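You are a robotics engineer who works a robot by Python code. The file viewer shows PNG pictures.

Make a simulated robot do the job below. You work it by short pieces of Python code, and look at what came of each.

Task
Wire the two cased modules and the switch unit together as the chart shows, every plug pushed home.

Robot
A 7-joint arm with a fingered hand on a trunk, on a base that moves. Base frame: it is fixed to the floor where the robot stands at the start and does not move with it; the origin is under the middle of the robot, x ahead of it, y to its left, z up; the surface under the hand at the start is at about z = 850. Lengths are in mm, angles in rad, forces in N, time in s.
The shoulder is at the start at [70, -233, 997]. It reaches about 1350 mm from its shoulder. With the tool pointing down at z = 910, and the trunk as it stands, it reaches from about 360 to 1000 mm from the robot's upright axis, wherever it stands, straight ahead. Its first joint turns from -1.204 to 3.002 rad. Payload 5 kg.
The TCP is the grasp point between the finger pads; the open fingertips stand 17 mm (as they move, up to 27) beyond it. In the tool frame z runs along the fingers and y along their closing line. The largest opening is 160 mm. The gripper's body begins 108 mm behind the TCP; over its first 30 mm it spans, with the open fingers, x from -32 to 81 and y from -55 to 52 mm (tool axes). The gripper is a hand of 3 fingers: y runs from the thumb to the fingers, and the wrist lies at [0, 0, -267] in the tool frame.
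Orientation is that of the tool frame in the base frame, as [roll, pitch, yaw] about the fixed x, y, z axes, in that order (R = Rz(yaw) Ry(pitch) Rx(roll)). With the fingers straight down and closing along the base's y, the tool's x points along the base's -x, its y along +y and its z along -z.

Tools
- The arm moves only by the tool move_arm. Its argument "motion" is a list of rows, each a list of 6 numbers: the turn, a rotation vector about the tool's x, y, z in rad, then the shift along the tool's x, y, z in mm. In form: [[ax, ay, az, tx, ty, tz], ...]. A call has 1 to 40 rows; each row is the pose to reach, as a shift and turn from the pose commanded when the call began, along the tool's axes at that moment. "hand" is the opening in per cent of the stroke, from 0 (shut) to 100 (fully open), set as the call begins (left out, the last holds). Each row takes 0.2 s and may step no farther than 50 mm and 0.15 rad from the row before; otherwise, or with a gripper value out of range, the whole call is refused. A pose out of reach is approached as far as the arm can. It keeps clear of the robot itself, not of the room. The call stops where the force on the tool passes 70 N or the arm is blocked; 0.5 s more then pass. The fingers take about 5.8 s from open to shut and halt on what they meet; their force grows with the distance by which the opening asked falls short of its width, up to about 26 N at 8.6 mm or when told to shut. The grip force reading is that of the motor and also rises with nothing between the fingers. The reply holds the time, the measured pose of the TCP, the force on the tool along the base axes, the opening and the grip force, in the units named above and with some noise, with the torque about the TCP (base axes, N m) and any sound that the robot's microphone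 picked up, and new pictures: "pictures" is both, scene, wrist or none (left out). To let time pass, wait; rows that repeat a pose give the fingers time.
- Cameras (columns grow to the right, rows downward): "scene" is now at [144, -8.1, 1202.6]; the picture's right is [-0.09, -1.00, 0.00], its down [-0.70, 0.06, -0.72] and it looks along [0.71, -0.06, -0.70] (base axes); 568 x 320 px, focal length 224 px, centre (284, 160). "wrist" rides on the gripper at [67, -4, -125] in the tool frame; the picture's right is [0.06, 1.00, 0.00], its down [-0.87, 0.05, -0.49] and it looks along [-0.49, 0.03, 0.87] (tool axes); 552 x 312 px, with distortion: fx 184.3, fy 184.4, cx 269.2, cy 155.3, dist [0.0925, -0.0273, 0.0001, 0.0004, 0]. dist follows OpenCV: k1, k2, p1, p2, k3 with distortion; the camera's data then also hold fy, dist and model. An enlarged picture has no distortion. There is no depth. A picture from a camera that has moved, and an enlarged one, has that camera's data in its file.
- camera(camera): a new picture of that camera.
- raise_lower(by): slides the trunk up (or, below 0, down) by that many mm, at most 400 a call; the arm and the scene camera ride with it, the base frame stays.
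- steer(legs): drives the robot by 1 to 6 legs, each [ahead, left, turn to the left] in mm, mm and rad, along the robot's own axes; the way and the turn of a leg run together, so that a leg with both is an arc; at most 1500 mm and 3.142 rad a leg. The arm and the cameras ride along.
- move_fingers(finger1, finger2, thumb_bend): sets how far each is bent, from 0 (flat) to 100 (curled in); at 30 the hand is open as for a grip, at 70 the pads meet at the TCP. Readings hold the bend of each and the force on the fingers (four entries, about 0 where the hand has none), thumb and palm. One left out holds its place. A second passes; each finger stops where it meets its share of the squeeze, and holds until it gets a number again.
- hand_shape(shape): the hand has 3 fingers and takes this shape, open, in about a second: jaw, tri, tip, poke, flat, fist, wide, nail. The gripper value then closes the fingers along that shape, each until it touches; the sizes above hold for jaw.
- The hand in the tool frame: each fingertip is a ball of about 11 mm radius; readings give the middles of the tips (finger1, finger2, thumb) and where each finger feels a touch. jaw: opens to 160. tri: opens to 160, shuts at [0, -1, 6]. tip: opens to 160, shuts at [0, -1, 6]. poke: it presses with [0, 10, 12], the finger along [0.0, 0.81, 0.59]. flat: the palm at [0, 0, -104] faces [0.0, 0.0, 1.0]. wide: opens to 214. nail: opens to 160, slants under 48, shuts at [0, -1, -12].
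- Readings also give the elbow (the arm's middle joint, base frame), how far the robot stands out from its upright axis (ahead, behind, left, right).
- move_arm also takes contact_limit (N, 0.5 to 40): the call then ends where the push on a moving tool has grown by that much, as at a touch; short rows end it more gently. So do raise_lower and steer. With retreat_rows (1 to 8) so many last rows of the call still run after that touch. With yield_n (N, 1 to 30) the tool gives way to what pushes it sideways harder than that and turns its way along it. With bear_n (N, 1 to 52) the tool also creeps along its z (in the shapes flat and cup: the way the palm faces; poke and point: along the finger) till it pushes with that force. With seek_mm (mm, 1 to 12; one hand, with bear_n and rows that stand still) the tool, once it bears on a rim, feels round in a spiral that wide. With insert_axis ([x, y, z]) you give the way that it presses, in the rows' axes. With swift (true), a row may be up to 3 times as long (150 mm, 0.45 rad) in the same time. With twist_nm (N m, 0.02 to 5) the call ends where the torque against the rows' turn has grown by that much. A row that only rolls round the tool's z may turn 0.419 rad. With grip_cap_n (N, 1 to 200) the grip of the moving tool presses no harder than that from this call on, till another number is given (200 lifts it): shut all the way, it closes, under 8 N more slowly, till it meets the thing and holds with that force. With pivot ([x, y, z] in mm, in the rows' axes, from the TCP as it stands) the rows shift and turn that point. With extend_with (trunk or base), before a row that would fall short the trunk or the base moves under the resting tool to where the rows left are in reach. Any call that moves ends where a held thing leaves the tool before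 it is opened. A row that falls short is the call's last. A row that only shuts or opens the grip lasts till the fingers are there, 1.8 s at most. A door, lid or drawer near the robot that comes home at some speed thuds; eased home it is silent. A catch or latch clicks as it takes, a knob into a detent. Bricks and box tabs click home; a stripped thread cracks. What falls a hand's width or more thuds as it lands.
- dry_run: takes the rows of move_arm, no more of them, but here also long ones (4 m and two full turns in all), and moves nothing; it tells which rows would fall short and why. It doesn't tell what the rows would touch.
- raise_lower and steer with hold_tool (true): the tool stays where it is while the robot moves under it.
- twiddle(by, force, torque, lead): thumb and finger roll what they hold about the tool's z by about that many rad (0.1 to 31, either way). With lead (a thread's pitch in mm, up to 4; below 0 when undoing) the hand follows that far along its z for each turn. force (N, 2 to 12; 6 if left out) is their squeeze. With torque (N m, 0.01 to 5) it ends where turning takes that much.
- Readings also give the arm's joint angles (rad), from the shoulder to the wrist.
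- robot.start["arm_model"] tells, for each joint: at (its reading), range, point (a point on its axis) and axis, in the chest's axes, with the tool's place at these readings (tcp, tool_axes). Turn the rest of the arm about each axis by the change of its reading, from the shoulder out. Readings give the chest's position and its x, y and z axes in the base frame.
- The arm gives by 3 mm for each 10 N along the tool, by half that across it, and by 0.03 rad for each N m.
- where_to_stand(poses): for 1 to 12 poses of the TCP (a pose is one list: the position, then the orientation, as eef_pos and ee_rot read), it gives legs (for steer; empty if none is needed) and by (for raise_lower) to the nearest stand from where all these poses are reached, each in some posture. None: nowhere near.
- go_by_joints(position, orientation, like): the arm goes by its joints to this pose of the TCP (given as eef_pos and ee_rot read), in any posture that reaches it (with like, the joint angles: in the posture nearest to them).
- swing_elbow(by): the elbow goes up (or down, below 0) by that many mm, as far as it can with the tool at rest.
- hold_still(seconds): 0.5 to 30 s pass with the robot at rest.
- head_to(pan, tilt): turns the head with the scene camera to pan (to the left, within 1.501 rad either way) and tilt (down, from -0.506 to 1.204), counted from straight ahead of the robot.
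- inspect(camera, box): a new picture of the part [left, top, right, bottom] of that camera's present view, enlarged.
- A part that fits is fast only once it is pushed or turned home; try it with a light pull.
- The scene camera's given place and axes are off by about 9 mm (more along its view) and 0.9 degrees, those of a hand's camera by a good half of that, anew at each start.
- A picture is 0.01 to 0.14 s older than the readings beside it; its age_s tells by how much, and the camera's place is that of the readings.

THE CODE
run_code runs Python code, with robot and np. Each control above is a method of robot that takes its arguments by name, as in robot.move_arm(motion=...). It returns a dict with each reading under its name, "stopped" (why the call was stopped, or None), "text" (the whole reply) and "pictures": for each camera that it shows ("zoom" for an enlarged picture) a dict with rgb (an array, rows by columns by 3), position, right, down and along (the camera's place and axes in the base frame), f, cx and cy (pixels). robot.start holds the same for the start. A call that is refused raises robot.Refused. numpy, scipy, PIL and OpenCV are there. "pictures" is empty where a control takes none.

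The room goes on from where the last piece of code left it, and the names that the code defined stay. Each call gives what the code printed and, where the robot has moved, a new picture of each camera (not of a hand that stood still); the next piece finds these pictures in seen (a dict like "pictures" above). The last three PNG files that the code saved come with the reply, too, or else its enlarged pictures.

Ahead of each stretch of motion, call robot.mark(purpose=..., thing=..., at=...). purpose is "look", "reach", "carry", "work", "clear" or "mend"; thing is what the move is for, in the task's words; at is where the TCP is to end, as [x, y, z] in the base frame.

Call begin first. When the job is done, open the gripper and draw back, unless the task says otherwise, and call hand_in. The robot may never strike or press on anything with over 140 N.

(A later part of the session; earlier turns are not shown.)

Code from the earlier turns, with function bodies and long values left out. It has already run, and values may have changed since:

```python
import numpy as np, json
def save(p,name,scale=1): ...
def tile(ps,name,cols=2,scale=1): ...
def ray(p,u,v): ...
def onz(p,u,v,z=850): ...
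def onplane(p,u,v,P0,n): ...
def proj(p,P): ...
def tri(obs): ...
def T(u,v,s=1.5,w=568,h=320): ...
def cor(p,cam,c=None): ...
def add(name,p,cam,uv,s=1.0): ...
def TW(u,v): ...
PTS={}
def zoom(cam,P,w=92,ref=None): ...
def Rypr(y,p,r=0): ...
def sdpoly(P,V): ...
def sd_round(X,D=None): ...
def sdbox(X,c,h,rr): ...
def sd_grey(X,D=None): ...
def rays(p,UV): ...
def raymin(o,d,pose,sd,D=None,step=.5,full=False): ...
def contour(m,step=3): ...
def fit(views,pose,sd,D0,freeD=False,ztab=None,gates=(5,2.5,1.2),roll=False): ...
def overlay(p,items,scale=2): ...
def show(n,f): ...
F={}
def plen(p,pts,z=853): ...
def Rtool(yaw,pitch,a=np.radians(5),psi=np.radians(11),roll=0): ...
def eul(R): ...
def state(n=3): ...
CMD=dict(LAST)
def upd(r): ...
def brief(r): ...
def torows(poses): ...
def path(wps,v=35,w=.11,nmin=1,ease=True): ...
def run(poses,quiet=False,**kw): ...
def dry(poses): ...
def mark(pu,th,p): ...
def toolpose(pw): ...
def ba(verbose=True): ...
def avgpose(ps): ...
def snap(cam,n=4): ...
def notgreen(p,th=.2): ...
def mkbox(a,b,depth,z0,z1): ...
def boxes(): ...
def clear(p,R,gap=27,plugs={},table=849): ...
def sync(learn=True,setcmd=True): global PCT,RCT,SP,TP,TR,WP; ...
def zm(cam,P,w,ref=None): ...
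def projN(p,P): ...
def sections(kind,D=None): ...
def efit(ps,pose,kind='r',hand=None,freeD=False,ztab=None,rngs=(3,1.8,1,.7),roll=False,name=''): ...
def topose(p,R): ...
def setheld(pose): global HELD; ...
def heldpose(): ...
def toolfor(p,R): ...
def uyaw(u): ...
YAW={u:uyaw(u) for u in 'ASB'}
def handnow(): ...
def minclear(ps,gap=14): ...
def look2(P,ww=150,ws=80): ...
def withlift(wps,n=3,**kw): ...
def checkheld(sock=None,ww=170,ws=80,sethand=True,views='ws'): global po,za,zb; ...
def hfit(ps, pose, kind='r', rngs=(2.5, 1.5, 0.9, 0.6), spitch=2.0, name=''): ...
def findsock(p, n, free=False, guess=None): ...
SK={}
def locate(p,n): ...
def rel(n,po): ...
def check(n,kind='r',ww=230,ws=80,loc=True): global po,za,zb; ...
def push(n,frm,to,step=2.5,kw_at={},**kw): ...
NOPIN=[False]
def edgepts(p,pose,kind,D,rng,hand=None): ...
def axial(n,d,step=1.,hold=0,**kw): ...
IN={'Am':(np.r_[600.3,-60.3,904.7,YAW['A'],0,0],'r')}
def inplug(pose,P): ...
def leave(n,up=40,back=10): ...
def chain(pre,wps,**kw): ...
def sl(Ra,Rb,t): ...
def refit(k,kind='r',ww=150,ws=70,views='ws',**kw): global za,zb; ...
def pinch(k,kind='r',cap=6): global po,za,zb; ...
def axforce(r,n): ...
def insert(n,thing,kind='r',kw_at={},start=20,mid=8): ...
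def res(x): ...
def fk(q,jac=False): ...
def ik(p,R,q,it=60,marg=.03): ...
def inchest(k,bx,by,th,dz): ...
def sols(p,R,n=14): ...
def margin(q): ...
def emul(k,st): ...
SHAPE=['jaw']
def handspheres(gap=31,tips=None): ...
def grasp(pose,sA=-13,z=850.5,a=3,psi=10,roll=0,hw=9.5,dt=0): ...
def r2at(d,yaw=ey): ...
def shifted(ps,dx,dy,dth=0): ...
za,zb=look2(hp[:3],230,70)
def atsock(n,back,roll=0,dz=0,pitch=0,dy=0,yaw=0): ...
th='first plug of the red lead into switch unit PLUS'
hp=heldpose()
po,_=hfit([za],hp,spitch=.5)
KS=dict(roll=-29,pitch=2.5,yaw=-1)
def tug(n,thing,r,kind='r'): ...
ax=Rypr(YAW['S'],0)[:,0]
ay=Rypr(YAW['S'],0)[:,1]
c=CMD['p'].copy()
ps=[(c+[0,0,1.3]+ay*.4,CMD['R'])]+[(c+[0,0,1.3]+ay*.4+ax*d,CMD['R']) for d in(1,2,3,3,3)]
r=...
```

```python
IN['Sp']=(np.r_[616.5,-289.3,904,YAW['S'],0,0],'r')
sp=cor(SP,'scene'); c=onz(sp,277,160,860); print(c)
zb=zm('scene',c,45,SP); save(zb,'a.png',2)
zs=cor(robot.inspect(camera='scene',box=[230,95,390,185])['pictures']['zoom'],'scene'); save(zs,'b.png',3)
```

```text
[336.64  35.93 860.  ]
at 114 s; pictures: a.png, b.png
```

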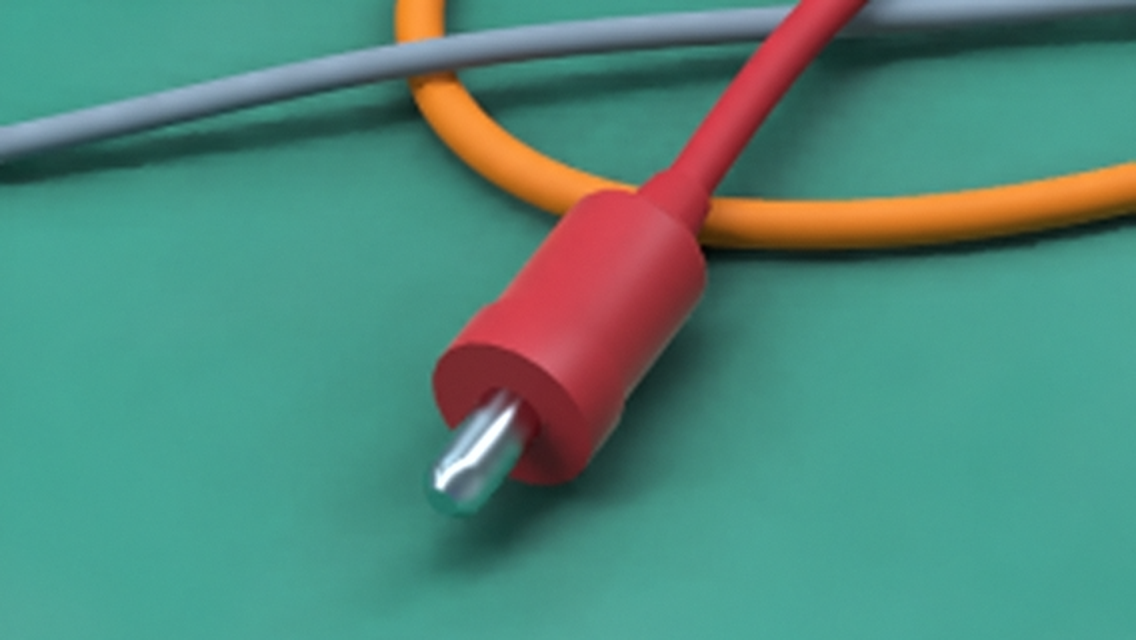

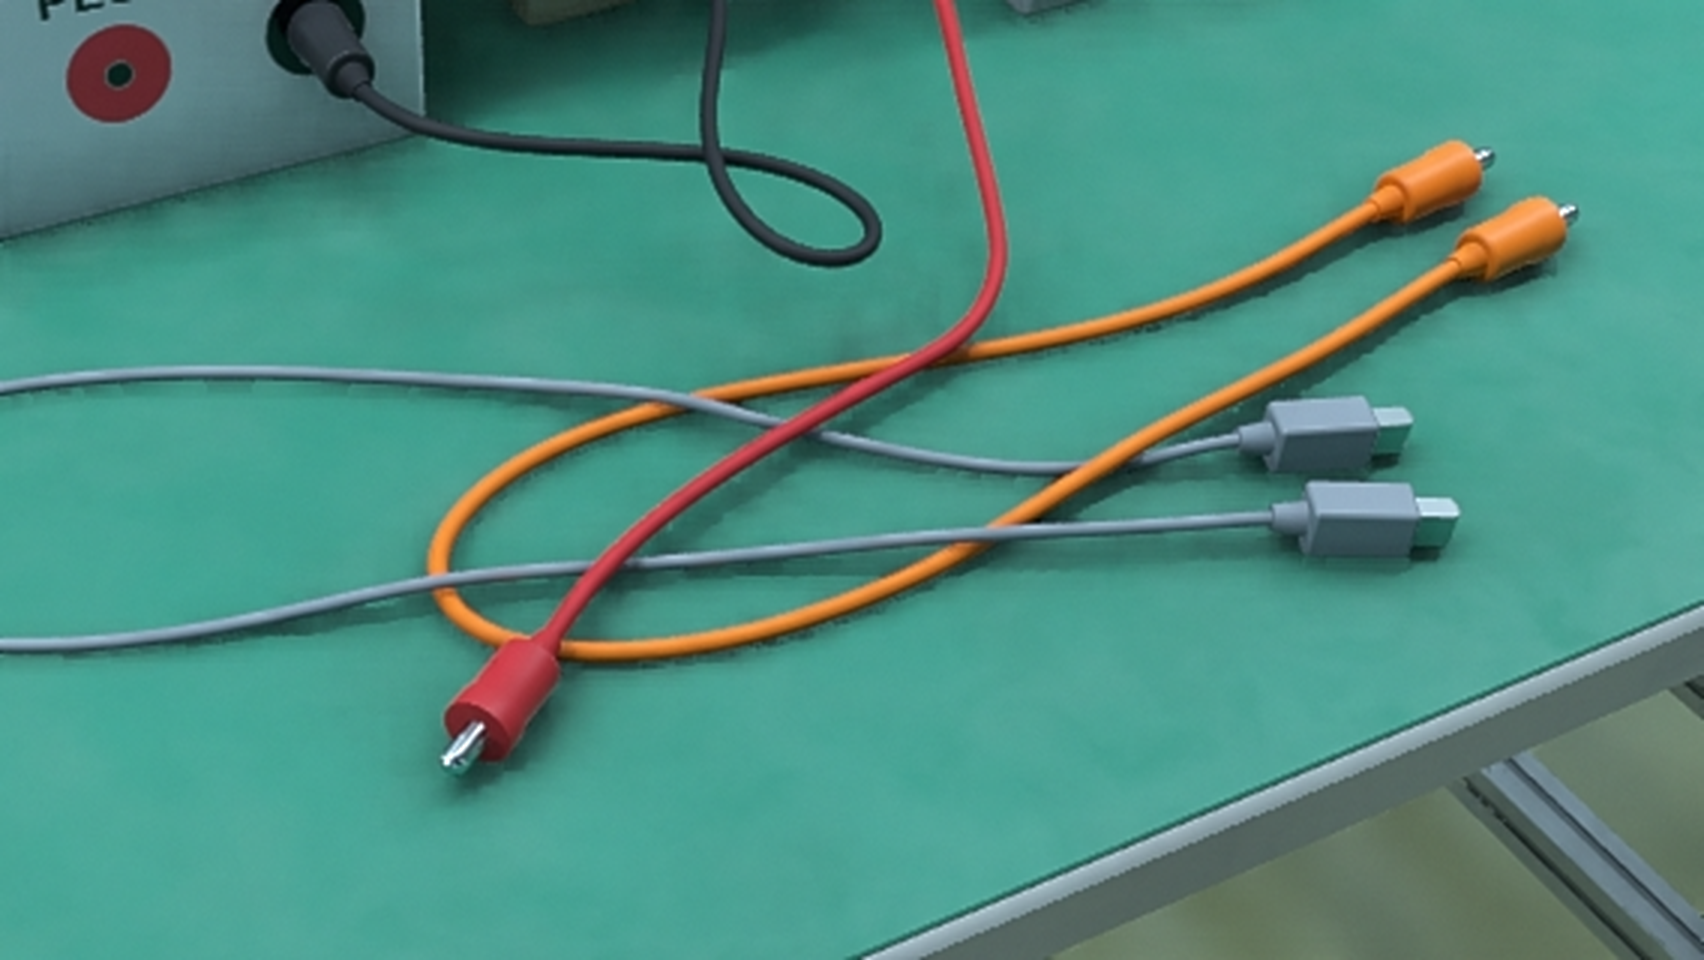

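```python
a=onz(zb,511/2,413/2,860); b=onz(zb,640/2,255/2,859.5)
F['r1'],ims=efit([zb],np.r_[a,np.arctan2(*(a-b)[[1,0]]),.0,0],ztab=849.5,name='r1')
for q in [(420,60),(470,140),(560,190),(740,222),(860,226),(1000,212)]: print(inplug(F['r1'],onz(zb,q[0]/2,q[1]/2,853)))
for q in [(430,55),(780,22),(1000,12)]: print('grey',inplug(F['r1'],onz(zb,q[0]/2,q[1]/2,858)))
R_=CMD['R']; p0=CMD['p']+ax*1.5+[0,-.8,0]; up=-R_[:,2]
pre=[(p0,R_),(p0,R_),(p0-ax*1,R_),(p0-ax*5+up*5,R_)]
Rv=Rtool(np.radians(10),0,np.radians(3),np.radians(10))
ps=chain(pre,[(p0-ax*25+up*35,R_),(p0-ax*110+up*75+[0,30,0],sl(R_,Rv,.6)),(np.array([440,-185,985.]),Rv)],v=28)
print(minclear(ps,27),[clear(p,R,27,IN).get('Sm') for p,R in ps][:7],clear(*ps[-1],160))
mark('clear','first plug of the red lead',ps[-1][0])
r=run(ps,hand=17); sync()
SHAPE[0]='nail'
gp,gR=grasp(F['r1'],a=3.5,roll=1.5,z=850.8); axp=Rypr(F['r1'][3],0)[:,0]
ps=path([(gp+axp*15+[15,-25,85],sl(TR,gR,.88)),(gp+axp*22+[0,0,35],gR)],nmin=23); dry(ps+[(gp,gR)])
if not r['stopped']:
    mark('reach','second plug of the red lead',gp)
    robot.hand_shape(shape='nail')
    r=run(ps,hand=19.5); sync(); refit('r1',ww=190,views='w',rngs=(4,2.5,1.2,.7))
```

```text
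r1 [326.57  49.71 861.58] [119.84   4.74   0.  ] [32.   9.5 10.5  8.  16.   3.7  9.5] 0.18 [161]
[-54.64 -41.71  -8.58]
[-44.8  -29.56  -8.58]
[-41.93 -15.72  -8.58]
[-46.64   6.32  -8.58]
[-52.42  19.66  -8.58]
[-62.07  33.92  -8.58]
grey [-51.43 -38.43  -3.58]
grey [-75.79  -2.21  -3.58]
grey [-89.49  21.59  -3.58]
[3.4, 3.4, 4.4, 8.4, 10.5, 18.6, 32.4, 46.2, 99, 99, 99, 99, 99] [[17.7, 6.2, 85.7], [17.7, 6.2, 85.7], [17.8, 6.2, 85.8], [20.0, 7.9, 84.6], [23.6, 10.7, 83.8], [32.6, 17.7, 83.6], [52.5, 34.9, 84.9]] {}
t 116.9 stop: None pos [442.0, -185.0, 984.0] F [-0.5, 1.1, -0.8] T [0.02, 0.03, 0.01] gap 27.2 grip 0.1
  ff [0.1, 0.0, 0.1, 0.0, 0.1, 0.0] tips [[14.8, 23.7, 6.8], [-14.5, 24.9, 5.6], [0.1, -25.5, 4.7]] bend [63.0, 63.0, 64.0] q [2.239, 0.281, -2.178, 1.614, -1.086, 0.595, 0.255]
  > joints allow a turn about the tool's z of: [2.793, -3.491]
  meas-cmd [ 2.  0. -1.] [ 0.2  -0.14 -0.09]
tool [ 442.96 -186.13  983.51] -cmd [ 2.96 -1.13 -1.49] [ 0.14 -0.15 -0.08]
24 rows; every row is in reach
fingertips at the last pose, as now bent (base frame): [[328.0, 4.0, 845.0], [308.0, 27.0, 847.0], [357.0, 48.0, 846.0]]
t 122.9 stop: None pos [328.1, 48.9, 885.8] F [0.1, -0.2, 0.1] T [0.01, 0.0, 0.04] gap 30.5 grip 0.1
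  ff [0.0, 0.0, 0.1, 0.0, 0.0, 0.0] tips [[15.4, 25.4, -12.1], [-15.2, 26.2, -12.2], [0.2, -26.8, -12.5]] bend [67.0, 67.0, 53.0] q [2.332, 0.113, -2.208, 2.063, -0.757, 0.508, -1.077]
  > joints allow a turn about the tool's z of: [4.189, -2.094]
  meas-cmd [0.13 0.42 0.  ] [-0.11  0.16 -0.29]
tool [327.94  51.22 885.97] -cmd [-0.03  2.74  0.17] [-0.21  0.26 -0.19]
r1 [328.81  51.63 860.05] [118.24   1.77   0.  ] [32.   9.5 10.5  8.  16.   3.7  9.5] 0.17 [180]
at 123 s; pictures: scene, wrist, a.png
```

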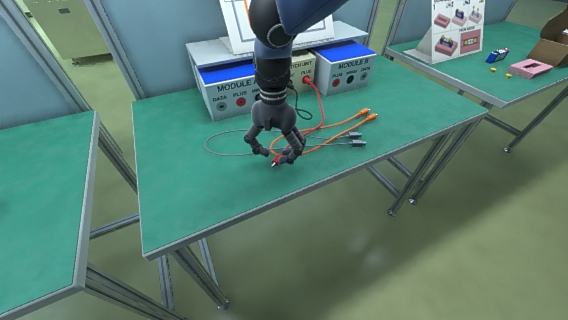

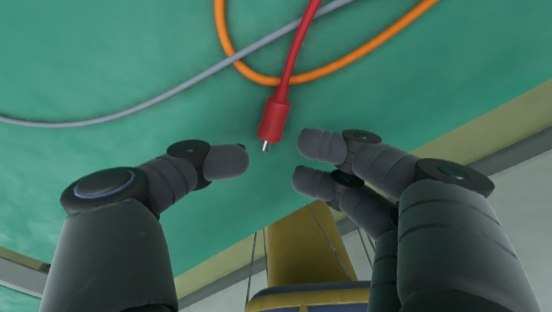

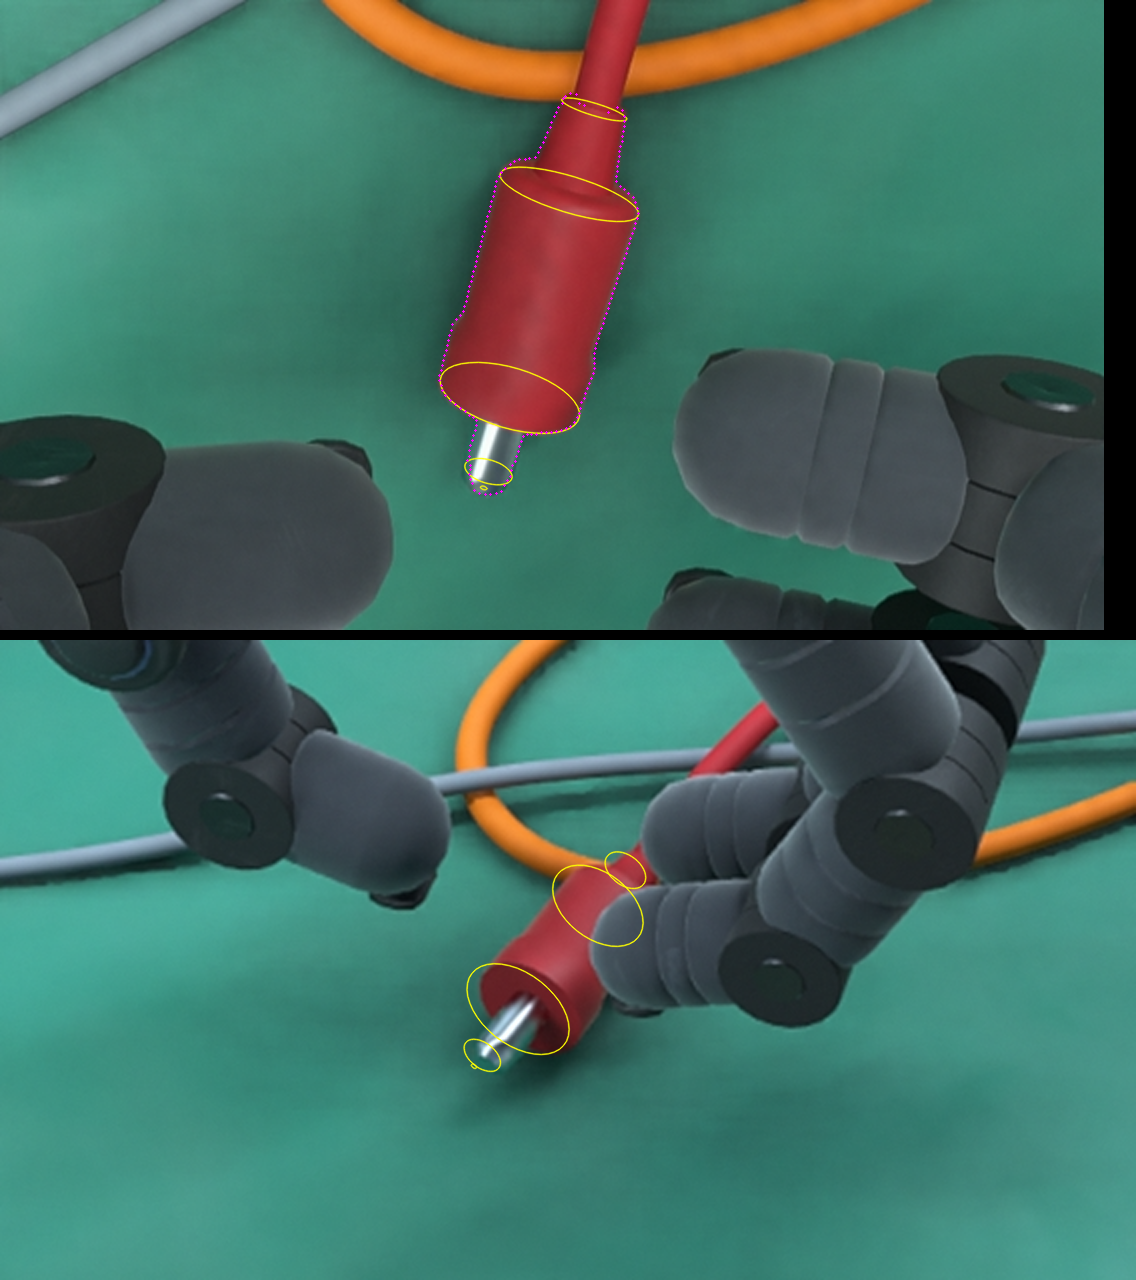

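```python
gp,gR=grasp(F['r1'],sA=-13.5,a=4,roll=1.5,z=850.6); axp=Rypr(F['r1'][3],0)[:,0]
mark('reach','second plug of the red lead',gp)
r=run(path([(gp+axp*13+[0,0,9],gR),(gp+axp*10+[0,0,.5],gR),(gp,gR)],v=9),quiet=True); print(r['stopped'],r['force'],r['eef_pos'])
pinch('r1',cap=7)
```

```text
None [-0.1, 0.2, -0.5] [339.5, 29.3, 851.6]
[0.1, -0.2, 1.1] [338.7, 30.1, 850.0]
t 127.9 stop: None pos [339.8, 30.9, 849.7] F [-1.1, -0.5, 3.3] T [-0.03, 0.0, 0.01] gap 12.7 grip 7.5
  ff [3.4, 3.9, 0.1, 0.1, 7.1, 0.1] tips [[14.9, 15.7, -12.0], [-14.5, 16.5, -11.2], [-0.4, -19.3, -13.3]] bend [73.0, 72.0, 57.0] q [2.274, 0.113, -2.251, 2.03, -0.742, 0.463, -1.1]
  > mean force: [0.12, -0.36, 2.68]
  > touch: [[11.9, 9.3, -9.2], [-15.3, 7.4, -10.0], [-0.4, -11.4, -12.1]]
  > joints allow a turn about the tool's z of: [4.189, -1.92]
  meas-cmd [0. 0. 0.] [ 0.16 -0.32  0.19]
tool [340.83  30.59 848.91] -cmd [ 1.03 -0.31 -0.79] [ 0.11 -0.3   0.22]
 [330.59  47.56 860.31] [123.43   2.35   0.  ] [32.   9.5 10.5  8.  16.   3.7  9.5] 0.14 [99]
in hand [-20.43  -2.43  -9.99] [-1.   -0.09  0.03]
at 128 s; pictures: scene, wrist, a.png
```

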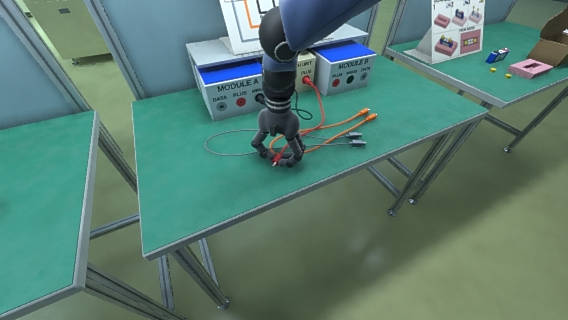

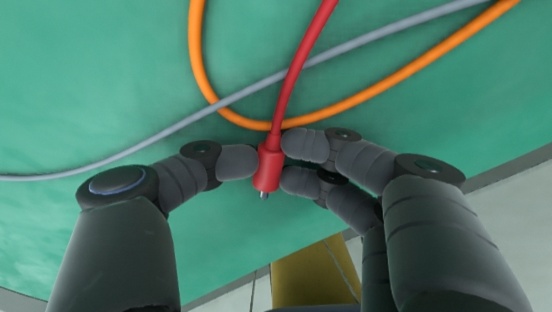

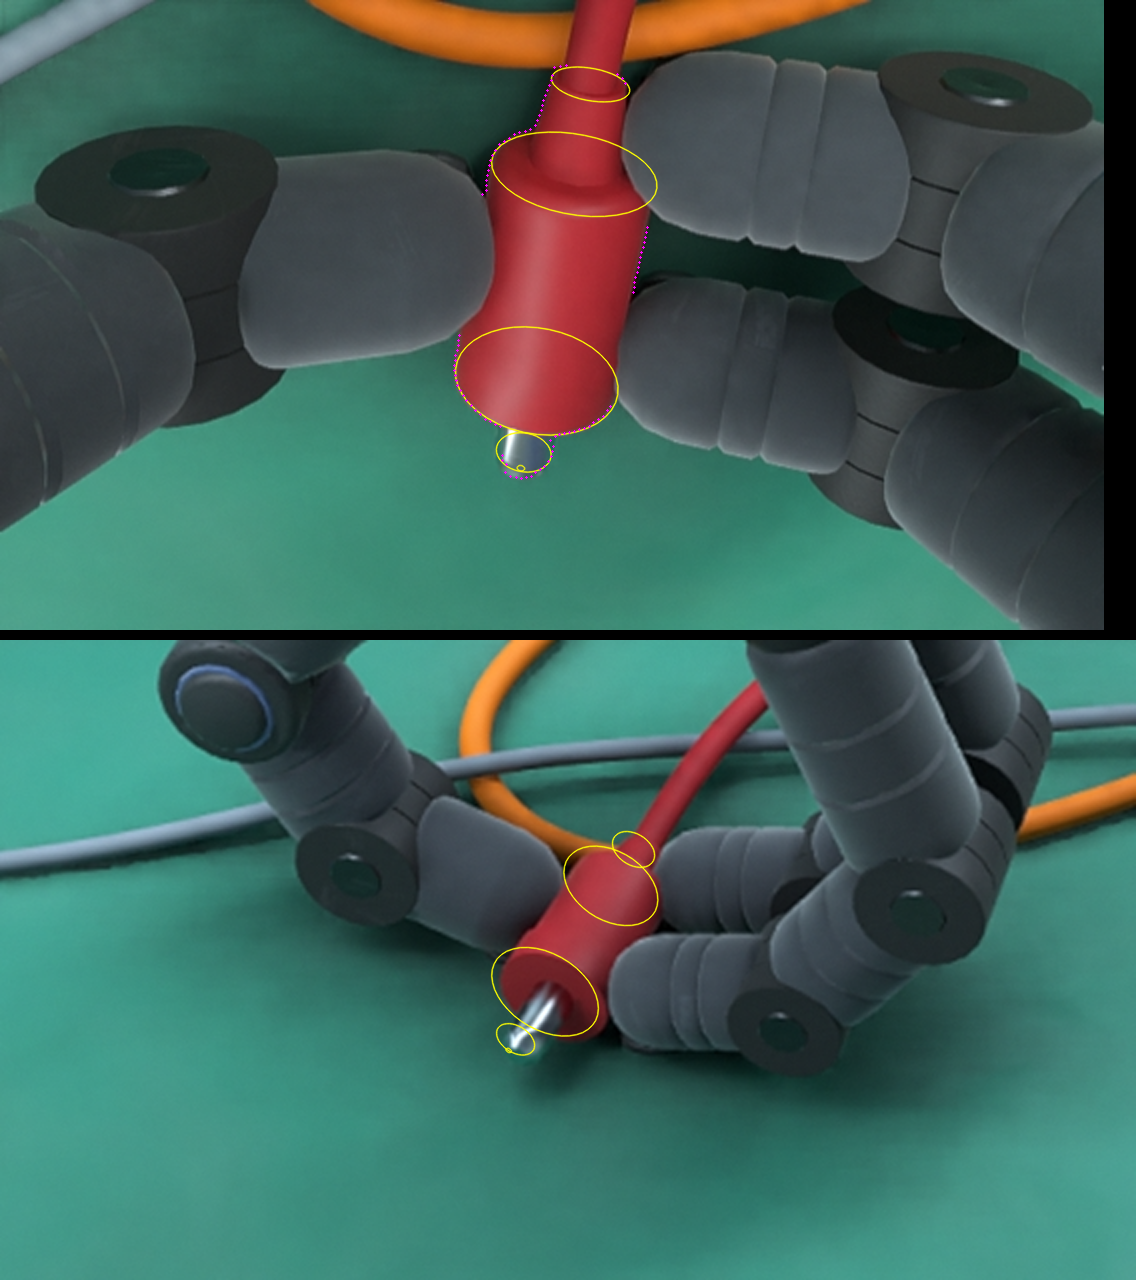

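```python
for n in('Bp','Bm','Bd'): PTS[n]=SK[n].copy(); SK[n]=SK[n]+[0,1,0]
pe,Re=atsock('Bp',25); print(pe,clear(*atsock('Bp',6),13,IN))
ps=withlift([([352,-10,920],sl(TR,Re,.15)),([385,-130,990],sl(TR,Re,.5)),([430,-260,1005],sl(TR,Re,.85)),([445,-350,955],Re),(pe+[-12,2,6],Re),(pe,Re)],n=2,v=32)
dry(ps+[atsock('Bp',-4)]); print(minclear(ps,12))
mark('carry','second plug of the red lead to module B PLUS',pe)
r=run(ps,hand=0,grip_cap_n=10); sync()
if not r['stopped']: check('Bp',ws=60)
save(robot.inspect(camera='scene',box=[220,65,400,175])['pictures']['zoom'],'b.png',2)
```

```text
[ 481.58 -365.48  893.17] {'B': (1.6, 1), 'Sp': [77.8, 53.6, 112.9], 'table': [43.1, 44.1, 45.0]}
32 rows; every row is in reach
fingertips at the last pose, as now bent (base frame): [[493.0, -355.0, 905.0], [523.0, -356.0, 904.0], [505.0, -391.0, 906.0]]
[99, 99, 99, 99, 99, 99, 99, 99, 99, 99, 99, 99, 99, 99, 99, 99, 99, 99, 99, 99, 99, 99, 99, 99, 99, 99, 54.9, 44.4, 33.6, 23.9, 20.2]
t 134.6 stop: None pos [477.7, -365.3, 893.5] F [-0.3, -0.2, 0.2] T [-0.01, -0.06, -0.02] gap 11.9 grip 9.4
  ff [4.1, 5.1, 0.1, 0.1, 9.6, 0.1] tips [[14.9, 15.7, -12.0], [-15.2, 15.7, -11.2], [-0.4, -19.3, -13.3]] bend [73.0, 72.0, 57.0] q [2.028, 0.271, -2.26, 1.213, -1.155, 0.599, 0.305]
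  > touch: [[9.7, 9.0, -10.8], [-14.1, 8.1, -10.5], [-0.4, -10.7, -11.6]]
  > joints allow a turn about the tool's z of: [2.793, -3.491]
  meas-cmd [-3.88  0.18  0.33] [ 0.02 -0.3  -0.2 ]
tool [ 477.28 -365.59  892.69] -cmd [-4.3  -0.1  -0.47] [-0.09 -0.09 -0.16]
 held [ 497.27 -370.15  903.21] [-11.76  -0.07  -0.07] moved [ 0.23 -0.32 -0.1 ] [-2.   -0.17  0.  ] rms 0.21
in hand [-20.63  -2.77  -9.88] [-0.99 -0.12  0.03]
Bp ring off [0.92 0.62] radius 18.02 inliers 112
Bp at [ 526.08 -372.9   904.5 ] [0.01 1.92 0.75]
front vs socket [-28.87  -2.09  -1.29] pin [-15.88  -2.58  -1.3 ] yaw,pitch,roll [-2.16 -0.07 -0.07]
at 135 s; pictures: scene, wrist, a.png, b.png
```

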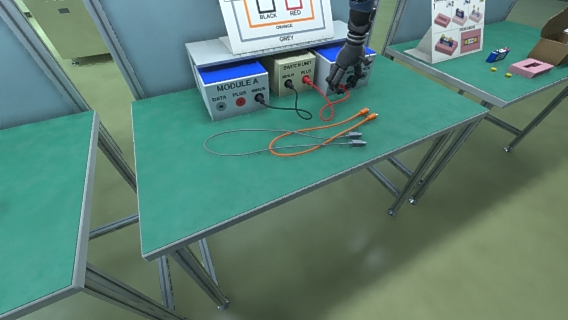

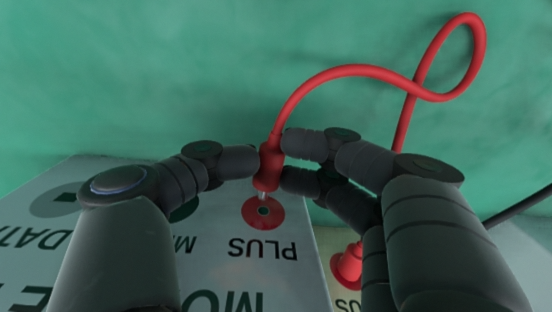

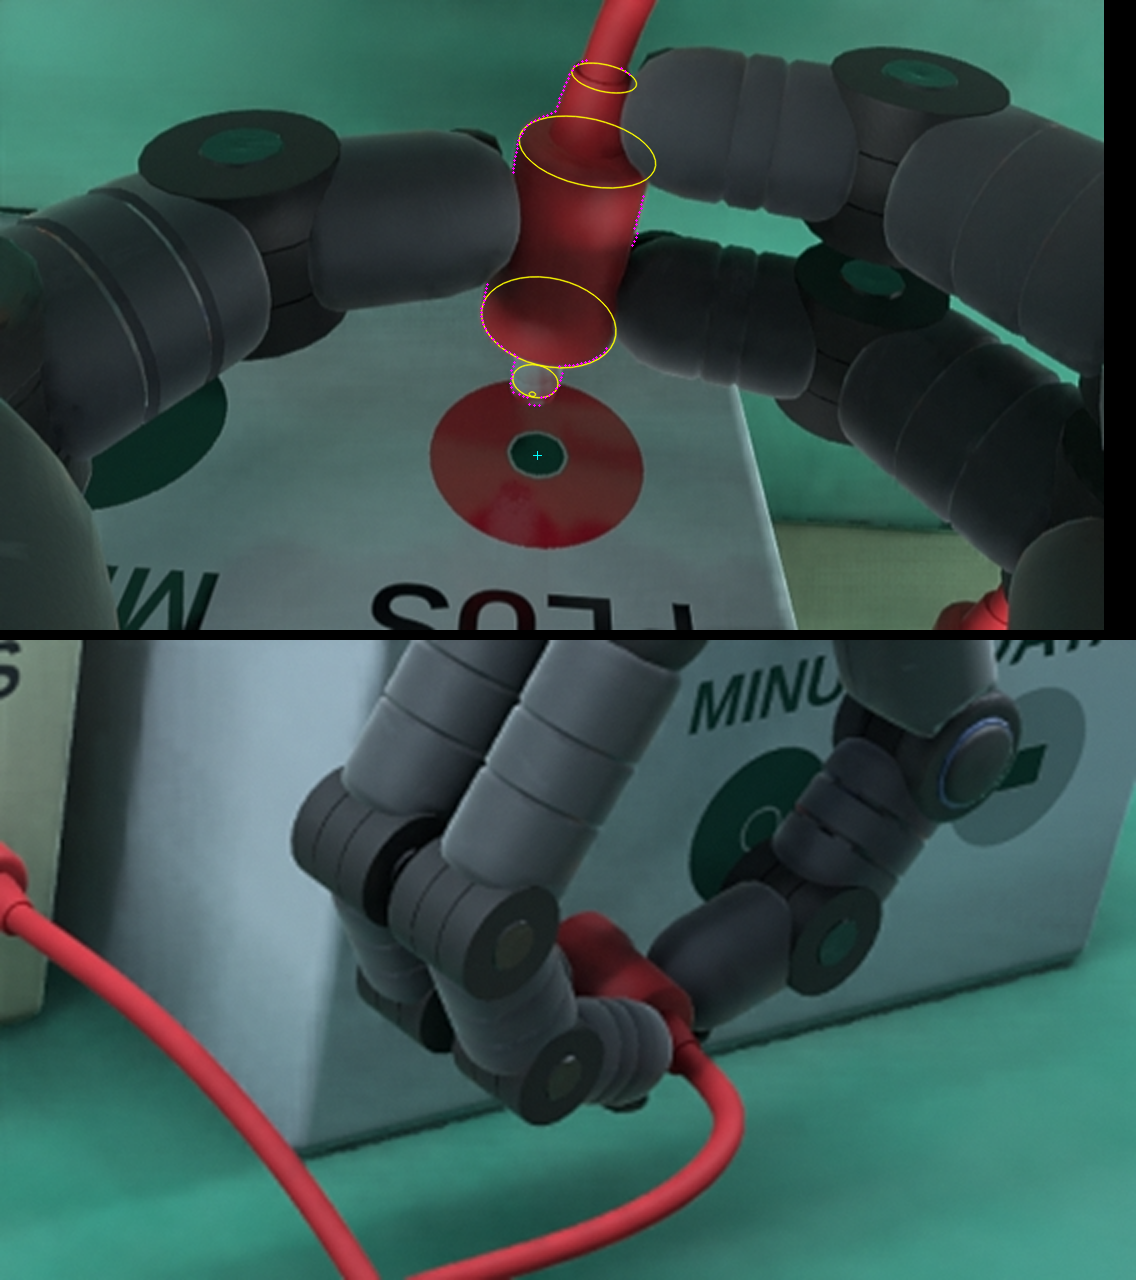

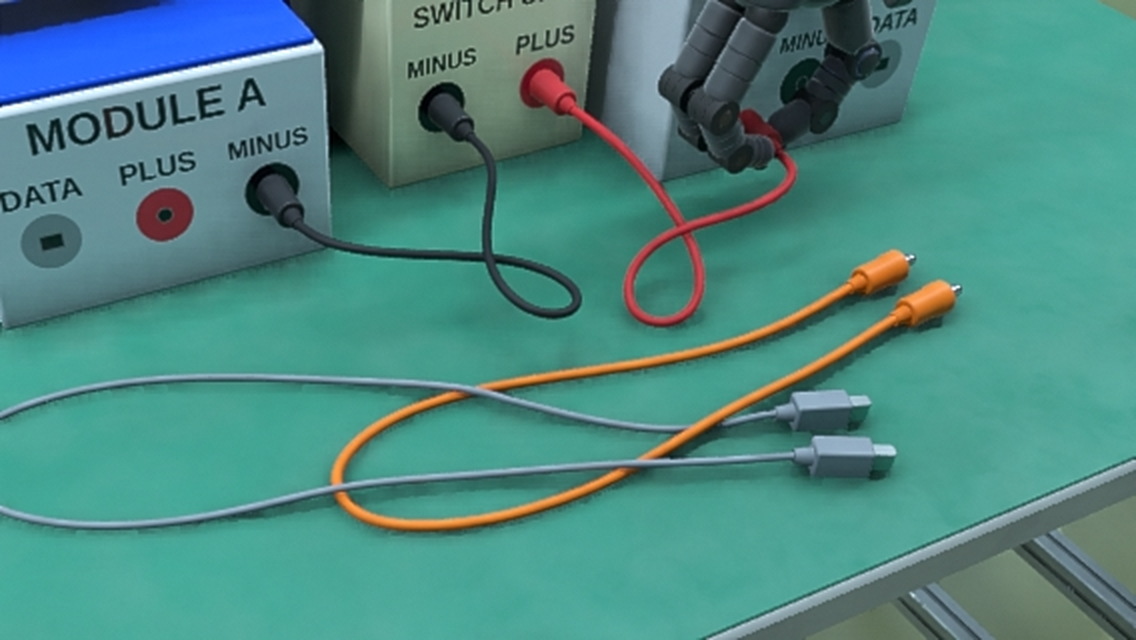

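```python
th='second plug of the red lead into module B PLUS'
mark('work',th,atsock('Bp',0)[0])
r=run(path([atsock('Bp',21)],nmin=3),quiet=True); sync()
NOPIN[0]=True; check('Bp',ws=60); NOPIN[0]=False
e=Rypr(YAW['B'],0).T@(po[:3]-SK['Bp'])
if np.hypot(e[1],e[2])<3:
    r=push('Bp',19,3.5,2.5,contact_limit=11,hand=0,grip_cap_n=16); sync(setcmd=False)
    NOPIN[0]=True; check('Bp',ws=60); NOPIN[0]=False
```

```text
tool [ 485.6  -366.53  893.53] -cmd [ 0.35 -0.95 -0.42] [0.28 0.16 0.02]
 held [ 505.93 -370.37  903.72] [-9.17 -0.88  0.25] moved [ 0.17  0.06 -0.28] [ 0.41 -0.67 -0.  ] rms 0.15
in hand [-20.79  -2.74  -9.6 ] [-0.99 -0.11  0.04]
Bp ring off [-0.52  0.01] radius 18.0 inliers 107
Bp at [ 526.   -373.42  904.5 ] [-0.07  1.4   0.76]
front vs socket [-20.3   -0.34  -0.78] pin [-7.3  -0.24 -0.98] yaw,pitch,roll [ 0.43 -0.88  0.25]
t 137.5 stop: None pos [500.6, -367.6, 894.0] F [-8.4, 1.1, 0.1] T [-0.01, -0.12, 0.01] gap 11.1 grip 15.4
  ff [8.7, 8.5, 0.0, 0.0, 14.6, 0.0] tips [[15.6, 15.1, -12.3], [-15.2, 15.7, -11.2], [-0.6, -18.4, -12.9]] bend [73.0, 72.0, 57.0] q [2.012, 0.234, -2.265, 1.145, -1.148, 0.616, 0.264]
  > touch: [[10.4, 7.9, -11.4], [-14.2, 8.2, -9.2], [-0.9, -9.0, -12.2]]
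  > joints allow a turn about the tool's z of: [2.793, -3.491]
  meas-cmd [-1.79  1.32  0.  ] [-0.05 -0.26 -0.26]
tool [ 500.21 -368.25  893.75] -cmd [-2.18  0.67 -0.25] [-0.14 -0.16 -0.31]
 held [ 519.98 -372.43  904.56] [-10.5    0.97  -0.11] moved [-0.31 -0.24  0.25] [-0.59  0.79  0.  ] rms 0.16
in hand [-20.47  -2.94  -9.86] [-0.99 -0.12  0.03]
Bp ring off [-0.01 -0.57] radius 18.07 inliers 81
Bp at [ 525.65 -373.42  904.32] [-0.43  1.4   0.58]
front vs socket [-5.75  0.03  0.24] pin [ 7.24 -0.18  0.46] yaw,pitch,roll [-0.9   0.97 -0.11]
at 137 s; pictures: scene, wrist, a.png
```

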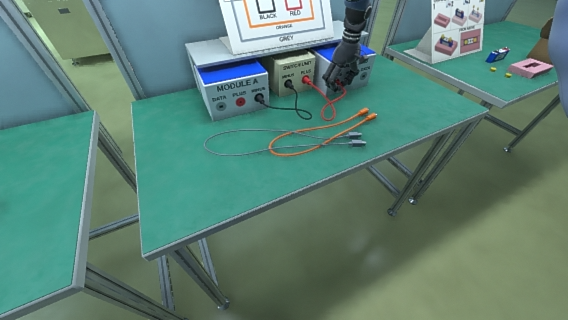

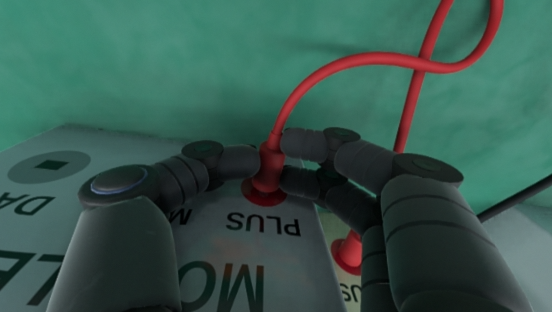

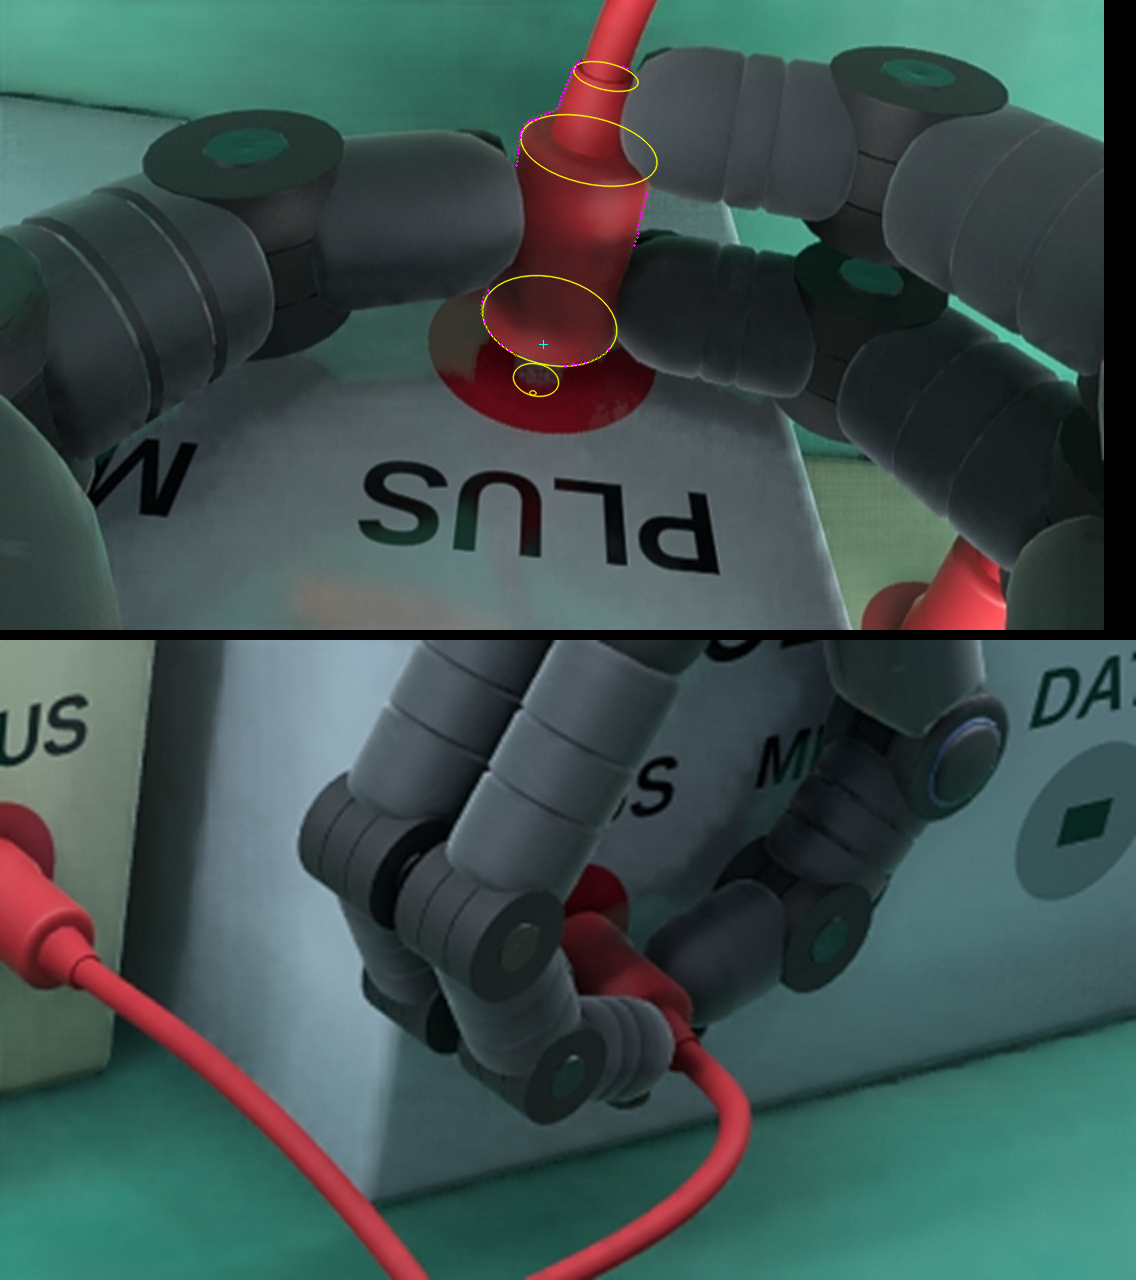

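```python
ax=Rypr(YAW['B'],0)[:,0]; pl=po.copy(); c=CMD['p'].copy(); R_=CMD['R']; R2=Rypr(np.radians(2.5),0)@R_
r=run([(c-ax*2,R_),(c-ax*2.5,R_),(c-ax*3,R_),(c-ax*6+[0,0,-1],R2),(c-ax*7.8+[0,0,-2],R2)],hand=12)
sync(); setheld(pl); NOPIN[0]=True; check('Bp',ws=60); pl=po.copy()
r=run([(CMD['p'],CMD['R'])]*2,hand=0,grip_cap_n=22); sync(setcmd=False); setheld(pl); check('Bp',ws=60); NOPIN[0]=False
print(clear(*atsock('Bp',0),11,IN))
```

```text
t 139.6 stop: None pos [495.7, -368.9, 891.7] F [0.5, -0.2, -0.9] T [0.04, 0.03, -0.01] gap 19.9 grip 0.0
  ff [0.1, 0.1, 0.0, 0.0, 0.1, 0.1] tips [[15.5, 21.4, -11.9], [-15.2, 20.5, -12.7], [0.0, -21.9, -13.2]] bend [70.0, 71.0, 56.0] q [1.998, 0.257, -2.224, 1.159, -1.18, 0.583, 0.204]
  > joints allow a turn about the tool's z of: [2.967, -3.316]
  meas-cmd [ 1.   -1.28 -0.3 ] [-0.15 -0.15 -0.13]
tool [ 496.02 -366.75  891.12] -cmd [ 1.31  0.87 -0.88] [-0.08 -0.22 -0.18]
in hand [-24.66  -5.28 -12.29] [-0.98 -0.17  0.03]
 held [ 521.19 -371.49  904.06] [-10.78  -0.3   -0.11] moved [ 1.02  1.15 -0.51] [-0.28 -1.26 -0.  ] rms 0.21
in hand [-25.84  -4.32 -11.72] [-0.98 -0.18  0.05]
Bp ring off [0.7 0.5] radius 17.78 inliers 99
Bp at [ 527.01 -372.73  903.56] [ 0.94  2.09 -0.18]
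front vs socket [-5.94  0.25  0.5 ] pin [ 7.05 -0.02  0.44] yaw,pitch,roll [-1.18 -0.3  -0.11]
t 140.9 stop: None pos [495.7, -369.3, 891.7] F [-1.0, -1.8, 1.4] T [0.0, -0.06, -0.07] gap 11.7 grip 21.4
  ff [6.2, 9.4, 0.0, 0.0, 19.4, 0.1] tips [[14.8, 15.3, -12.2], [-14.8, 15.7, -11.1], [0.2, -18.3, -13.8]] bend [73.0, 72.0, 58.0] q [1.998, 0.258, -2.222, 1.159, -1.182, 0.583, 0.206]
  > mean force: [-0.46, -0.77, -0.14]
  > touch: [[15.0, 7.4, -13.5], [-13.4, 7.9, -11.5], [-1.6, -10.1, -13.5]]
  > joints allow a turn about the tool's z of: [2.967, -3.316]
  meas-cmd [-0.32 -2.55  0.58] [ 0.05  0.13 -0.06]
tool [ 495.94 -367.2   891.25] -cmd [-0.07 -0.45  0.13] [ 0.02 -0.01 -0.1 ]
in hand [-25.91  -3.83 -11.59] [-0.98 -0.17  0.05]
 held [ 521.33 -371.42  904.07] [-10.78  -0.24  -0.11] moved [0.12 0.1  0.01] [0.   0.06 0.  ] rms 0.13
in hand [-26.05  -3.75 -11.59] [-0.98 -0.17  0.05]
Bp ring off [ 0.06 -0.03] radius 18.02 inliers 99
Bp at [ 526.89 -372.67  903.67] [ 0.81  2.15 -0.08]
front vs socket [-5.69  0.3   0.41] pin [7.31 0.03 0.35] yaw,pitch,roll [-1.18 -0.24 -0.11]
{'B': (2.7, 2), 'Sp': [81.6, 55.9, 110.9], 'table': [40.2, 41.8, 42.5]}
at 141 s; pictures: scene, wrist, a.png
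```

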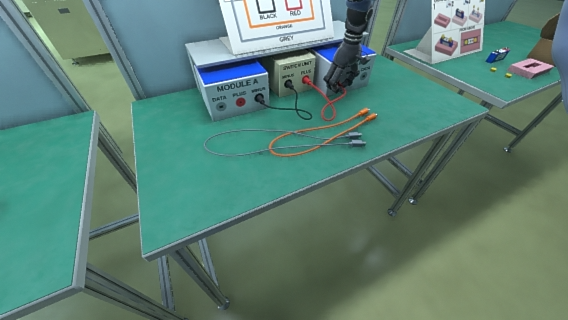

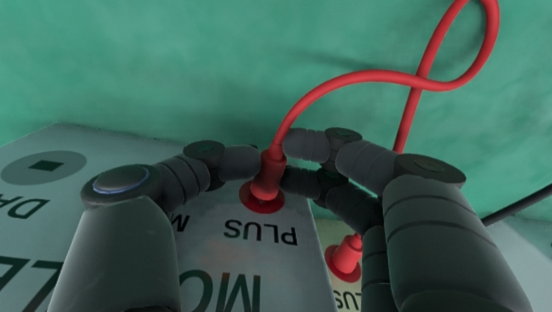

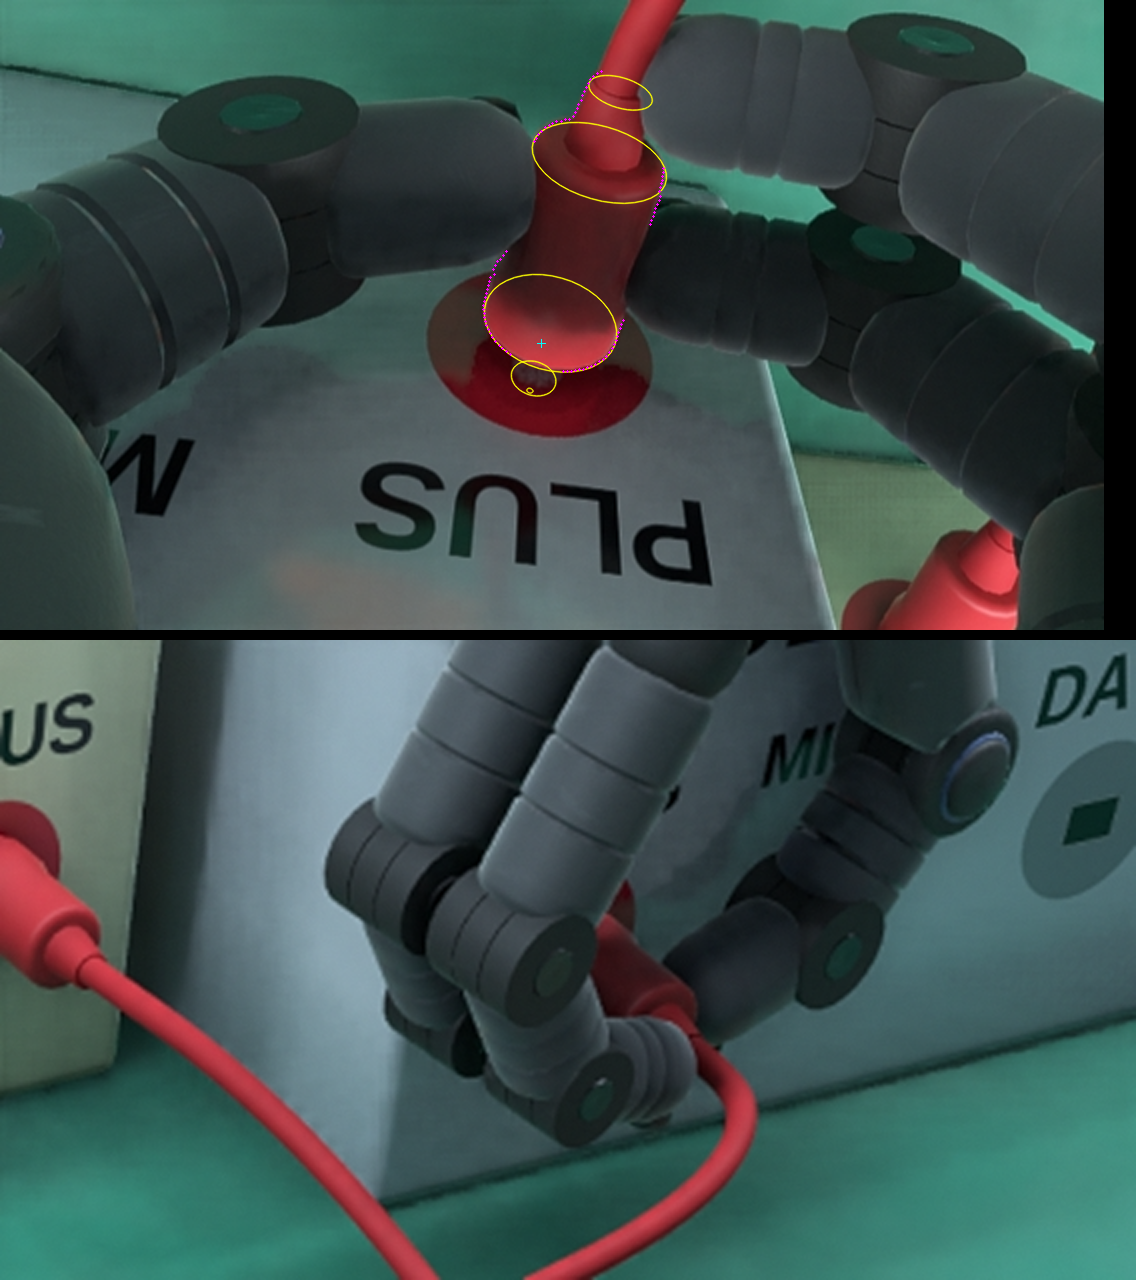

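```python
r=axial('Bp',12.5,step=1.4,hold=2,contact_limit=34); sync(setcmd=False); NOPIN[0]=True; check('Bp',ws=60,loc=False); NOPIN[0]=False
if 'snap' in r['text'] and not r['stopped']: r=tug('Bp',th,r)
zo2=zm('scene',[340,-360,860],60,SP)
for k in('o1','o2'): F[k],_=efit([zo2],F[k],ztab=849.5,name=k,rngs=(4,3,2,1.2))
zs=cor(robot.inspect(camera='scene',box=[230,75,390,165])['pictures']['zoom'],'scene'); save(zs,'b.png',3)
```

```text
t 143.3 stop: None pos [502.5, -369.9, 892.3] F [-20.6, 0.6, 0.9] T [-0.02, -0.27, -0.01] gap 11.5 grip 22.2
  ff [6.8, 10.6, 0.1, 0.0, 21.9, 0.1] tips [[14.8, 15.3, -12.2], [-14.8, 15.7, -11.1], [0.2, -18.3, -13.8]] bend [73.0, 72.0, 58.0] q [1.988, 0.241, -2.225, 1.126, -1.183, 0.59, 0.195]
  > mean force: [-20.94, 0.57, 1.0]
  > touch: [[15.6, 6.6, -12.9], [-13.8, 8.9, -11.3], [-1.4, -8.9, -13.5]]
  > joints allow a turn about the tool's z of: [2.967, -3.316]
  > heard: snap
  meas-cmd [-5.84 -1.07  1.18] [ 0.04 -0.16 -0.29]
tool [ 501.76 -369.54  891.55] -cmd [-6.58 -0.7   0.42] [ 0.04 -0.15 -0.21]
 held [ 525.97 -372.76  904.37] [-9.82 -0.01 -0.06] moved [-1.31  0.82 -0.06] [1.06 0.1  0.  ] rms 0.16
in hand [-24.89  -2.72 -11.58] [-0.99 -0.16  0.05]
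front vs socket [-0.89 -0.25  0.71] pin [12.11 -0.3   0.7 ] yaw,pitch,roll [-0.22 -0.01 -0.06]
t 144.6 stop: None pos [499.8, -369.2, 893.1] F [6.5, -6.2, -0.2] T [0.07, 0.1, -0.03] gap 11.5 grip 22.4
  ff [6.7, 9.3, 0.0, 0.1, 22.4, 0.1] tips [[14.8, 15.3, -12.2], [-14.8, 15.7, -11.1], [0.5, -18.4, -13.7]] bend [73.0, 72.0, 58.0] q [1.995, 0.25, -2.222, 1.141, -1.187, 0.586, 0.199]
  > mean force: [5.26, -5.61, -0.54]
  > touch: [[15.2, 7.7, -13.0], [-14.9, 8.6, -10.8], [-1.7, -10.2, -13.6]]
  > joints allow a turn about the tool's z of: [2.967, -3.316]
  meas-cmd [-0.36 -1.75  1.98] [ 0.16  0.01 -0.17]
tool [ 500.09 -369.79  892.14] -cmd [-0.07 -2.34  1.02] [ 0.01  0.12 -0.16]
pull 6.121746031177798
 held [ 525.27 -374.11  904.65] [-10.76  -0.91  -0.13] moved [ 1.09 -0.95 -0.21] [-0.99 -0.65  0.  ] rms 0.12
in hand [-25.81  -3.83 -11.33] [-0.98 -0.17  0.06]
front vs socket [-1.35 -1.69  0.98] pin [11.64 -1.95  0.77] yaw,pitch,roll [-1.16 -0.91 -0.13]
o1 [ 360.49 -384.52  859.7 ] [-91.54   1.18   0.  ] [32.   9.5 10.5  8.  16.   3.7  9.5] 0.19 [172]
o2 [ 321.45 -382.09  859.76] [-92.27   1.3   -0.  ] [32.   9.5 10.5  8.  16.   3.7  9.5] 0.21 [174]
at 145 s; pictures: scene, wrist, a.png, b.png
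```

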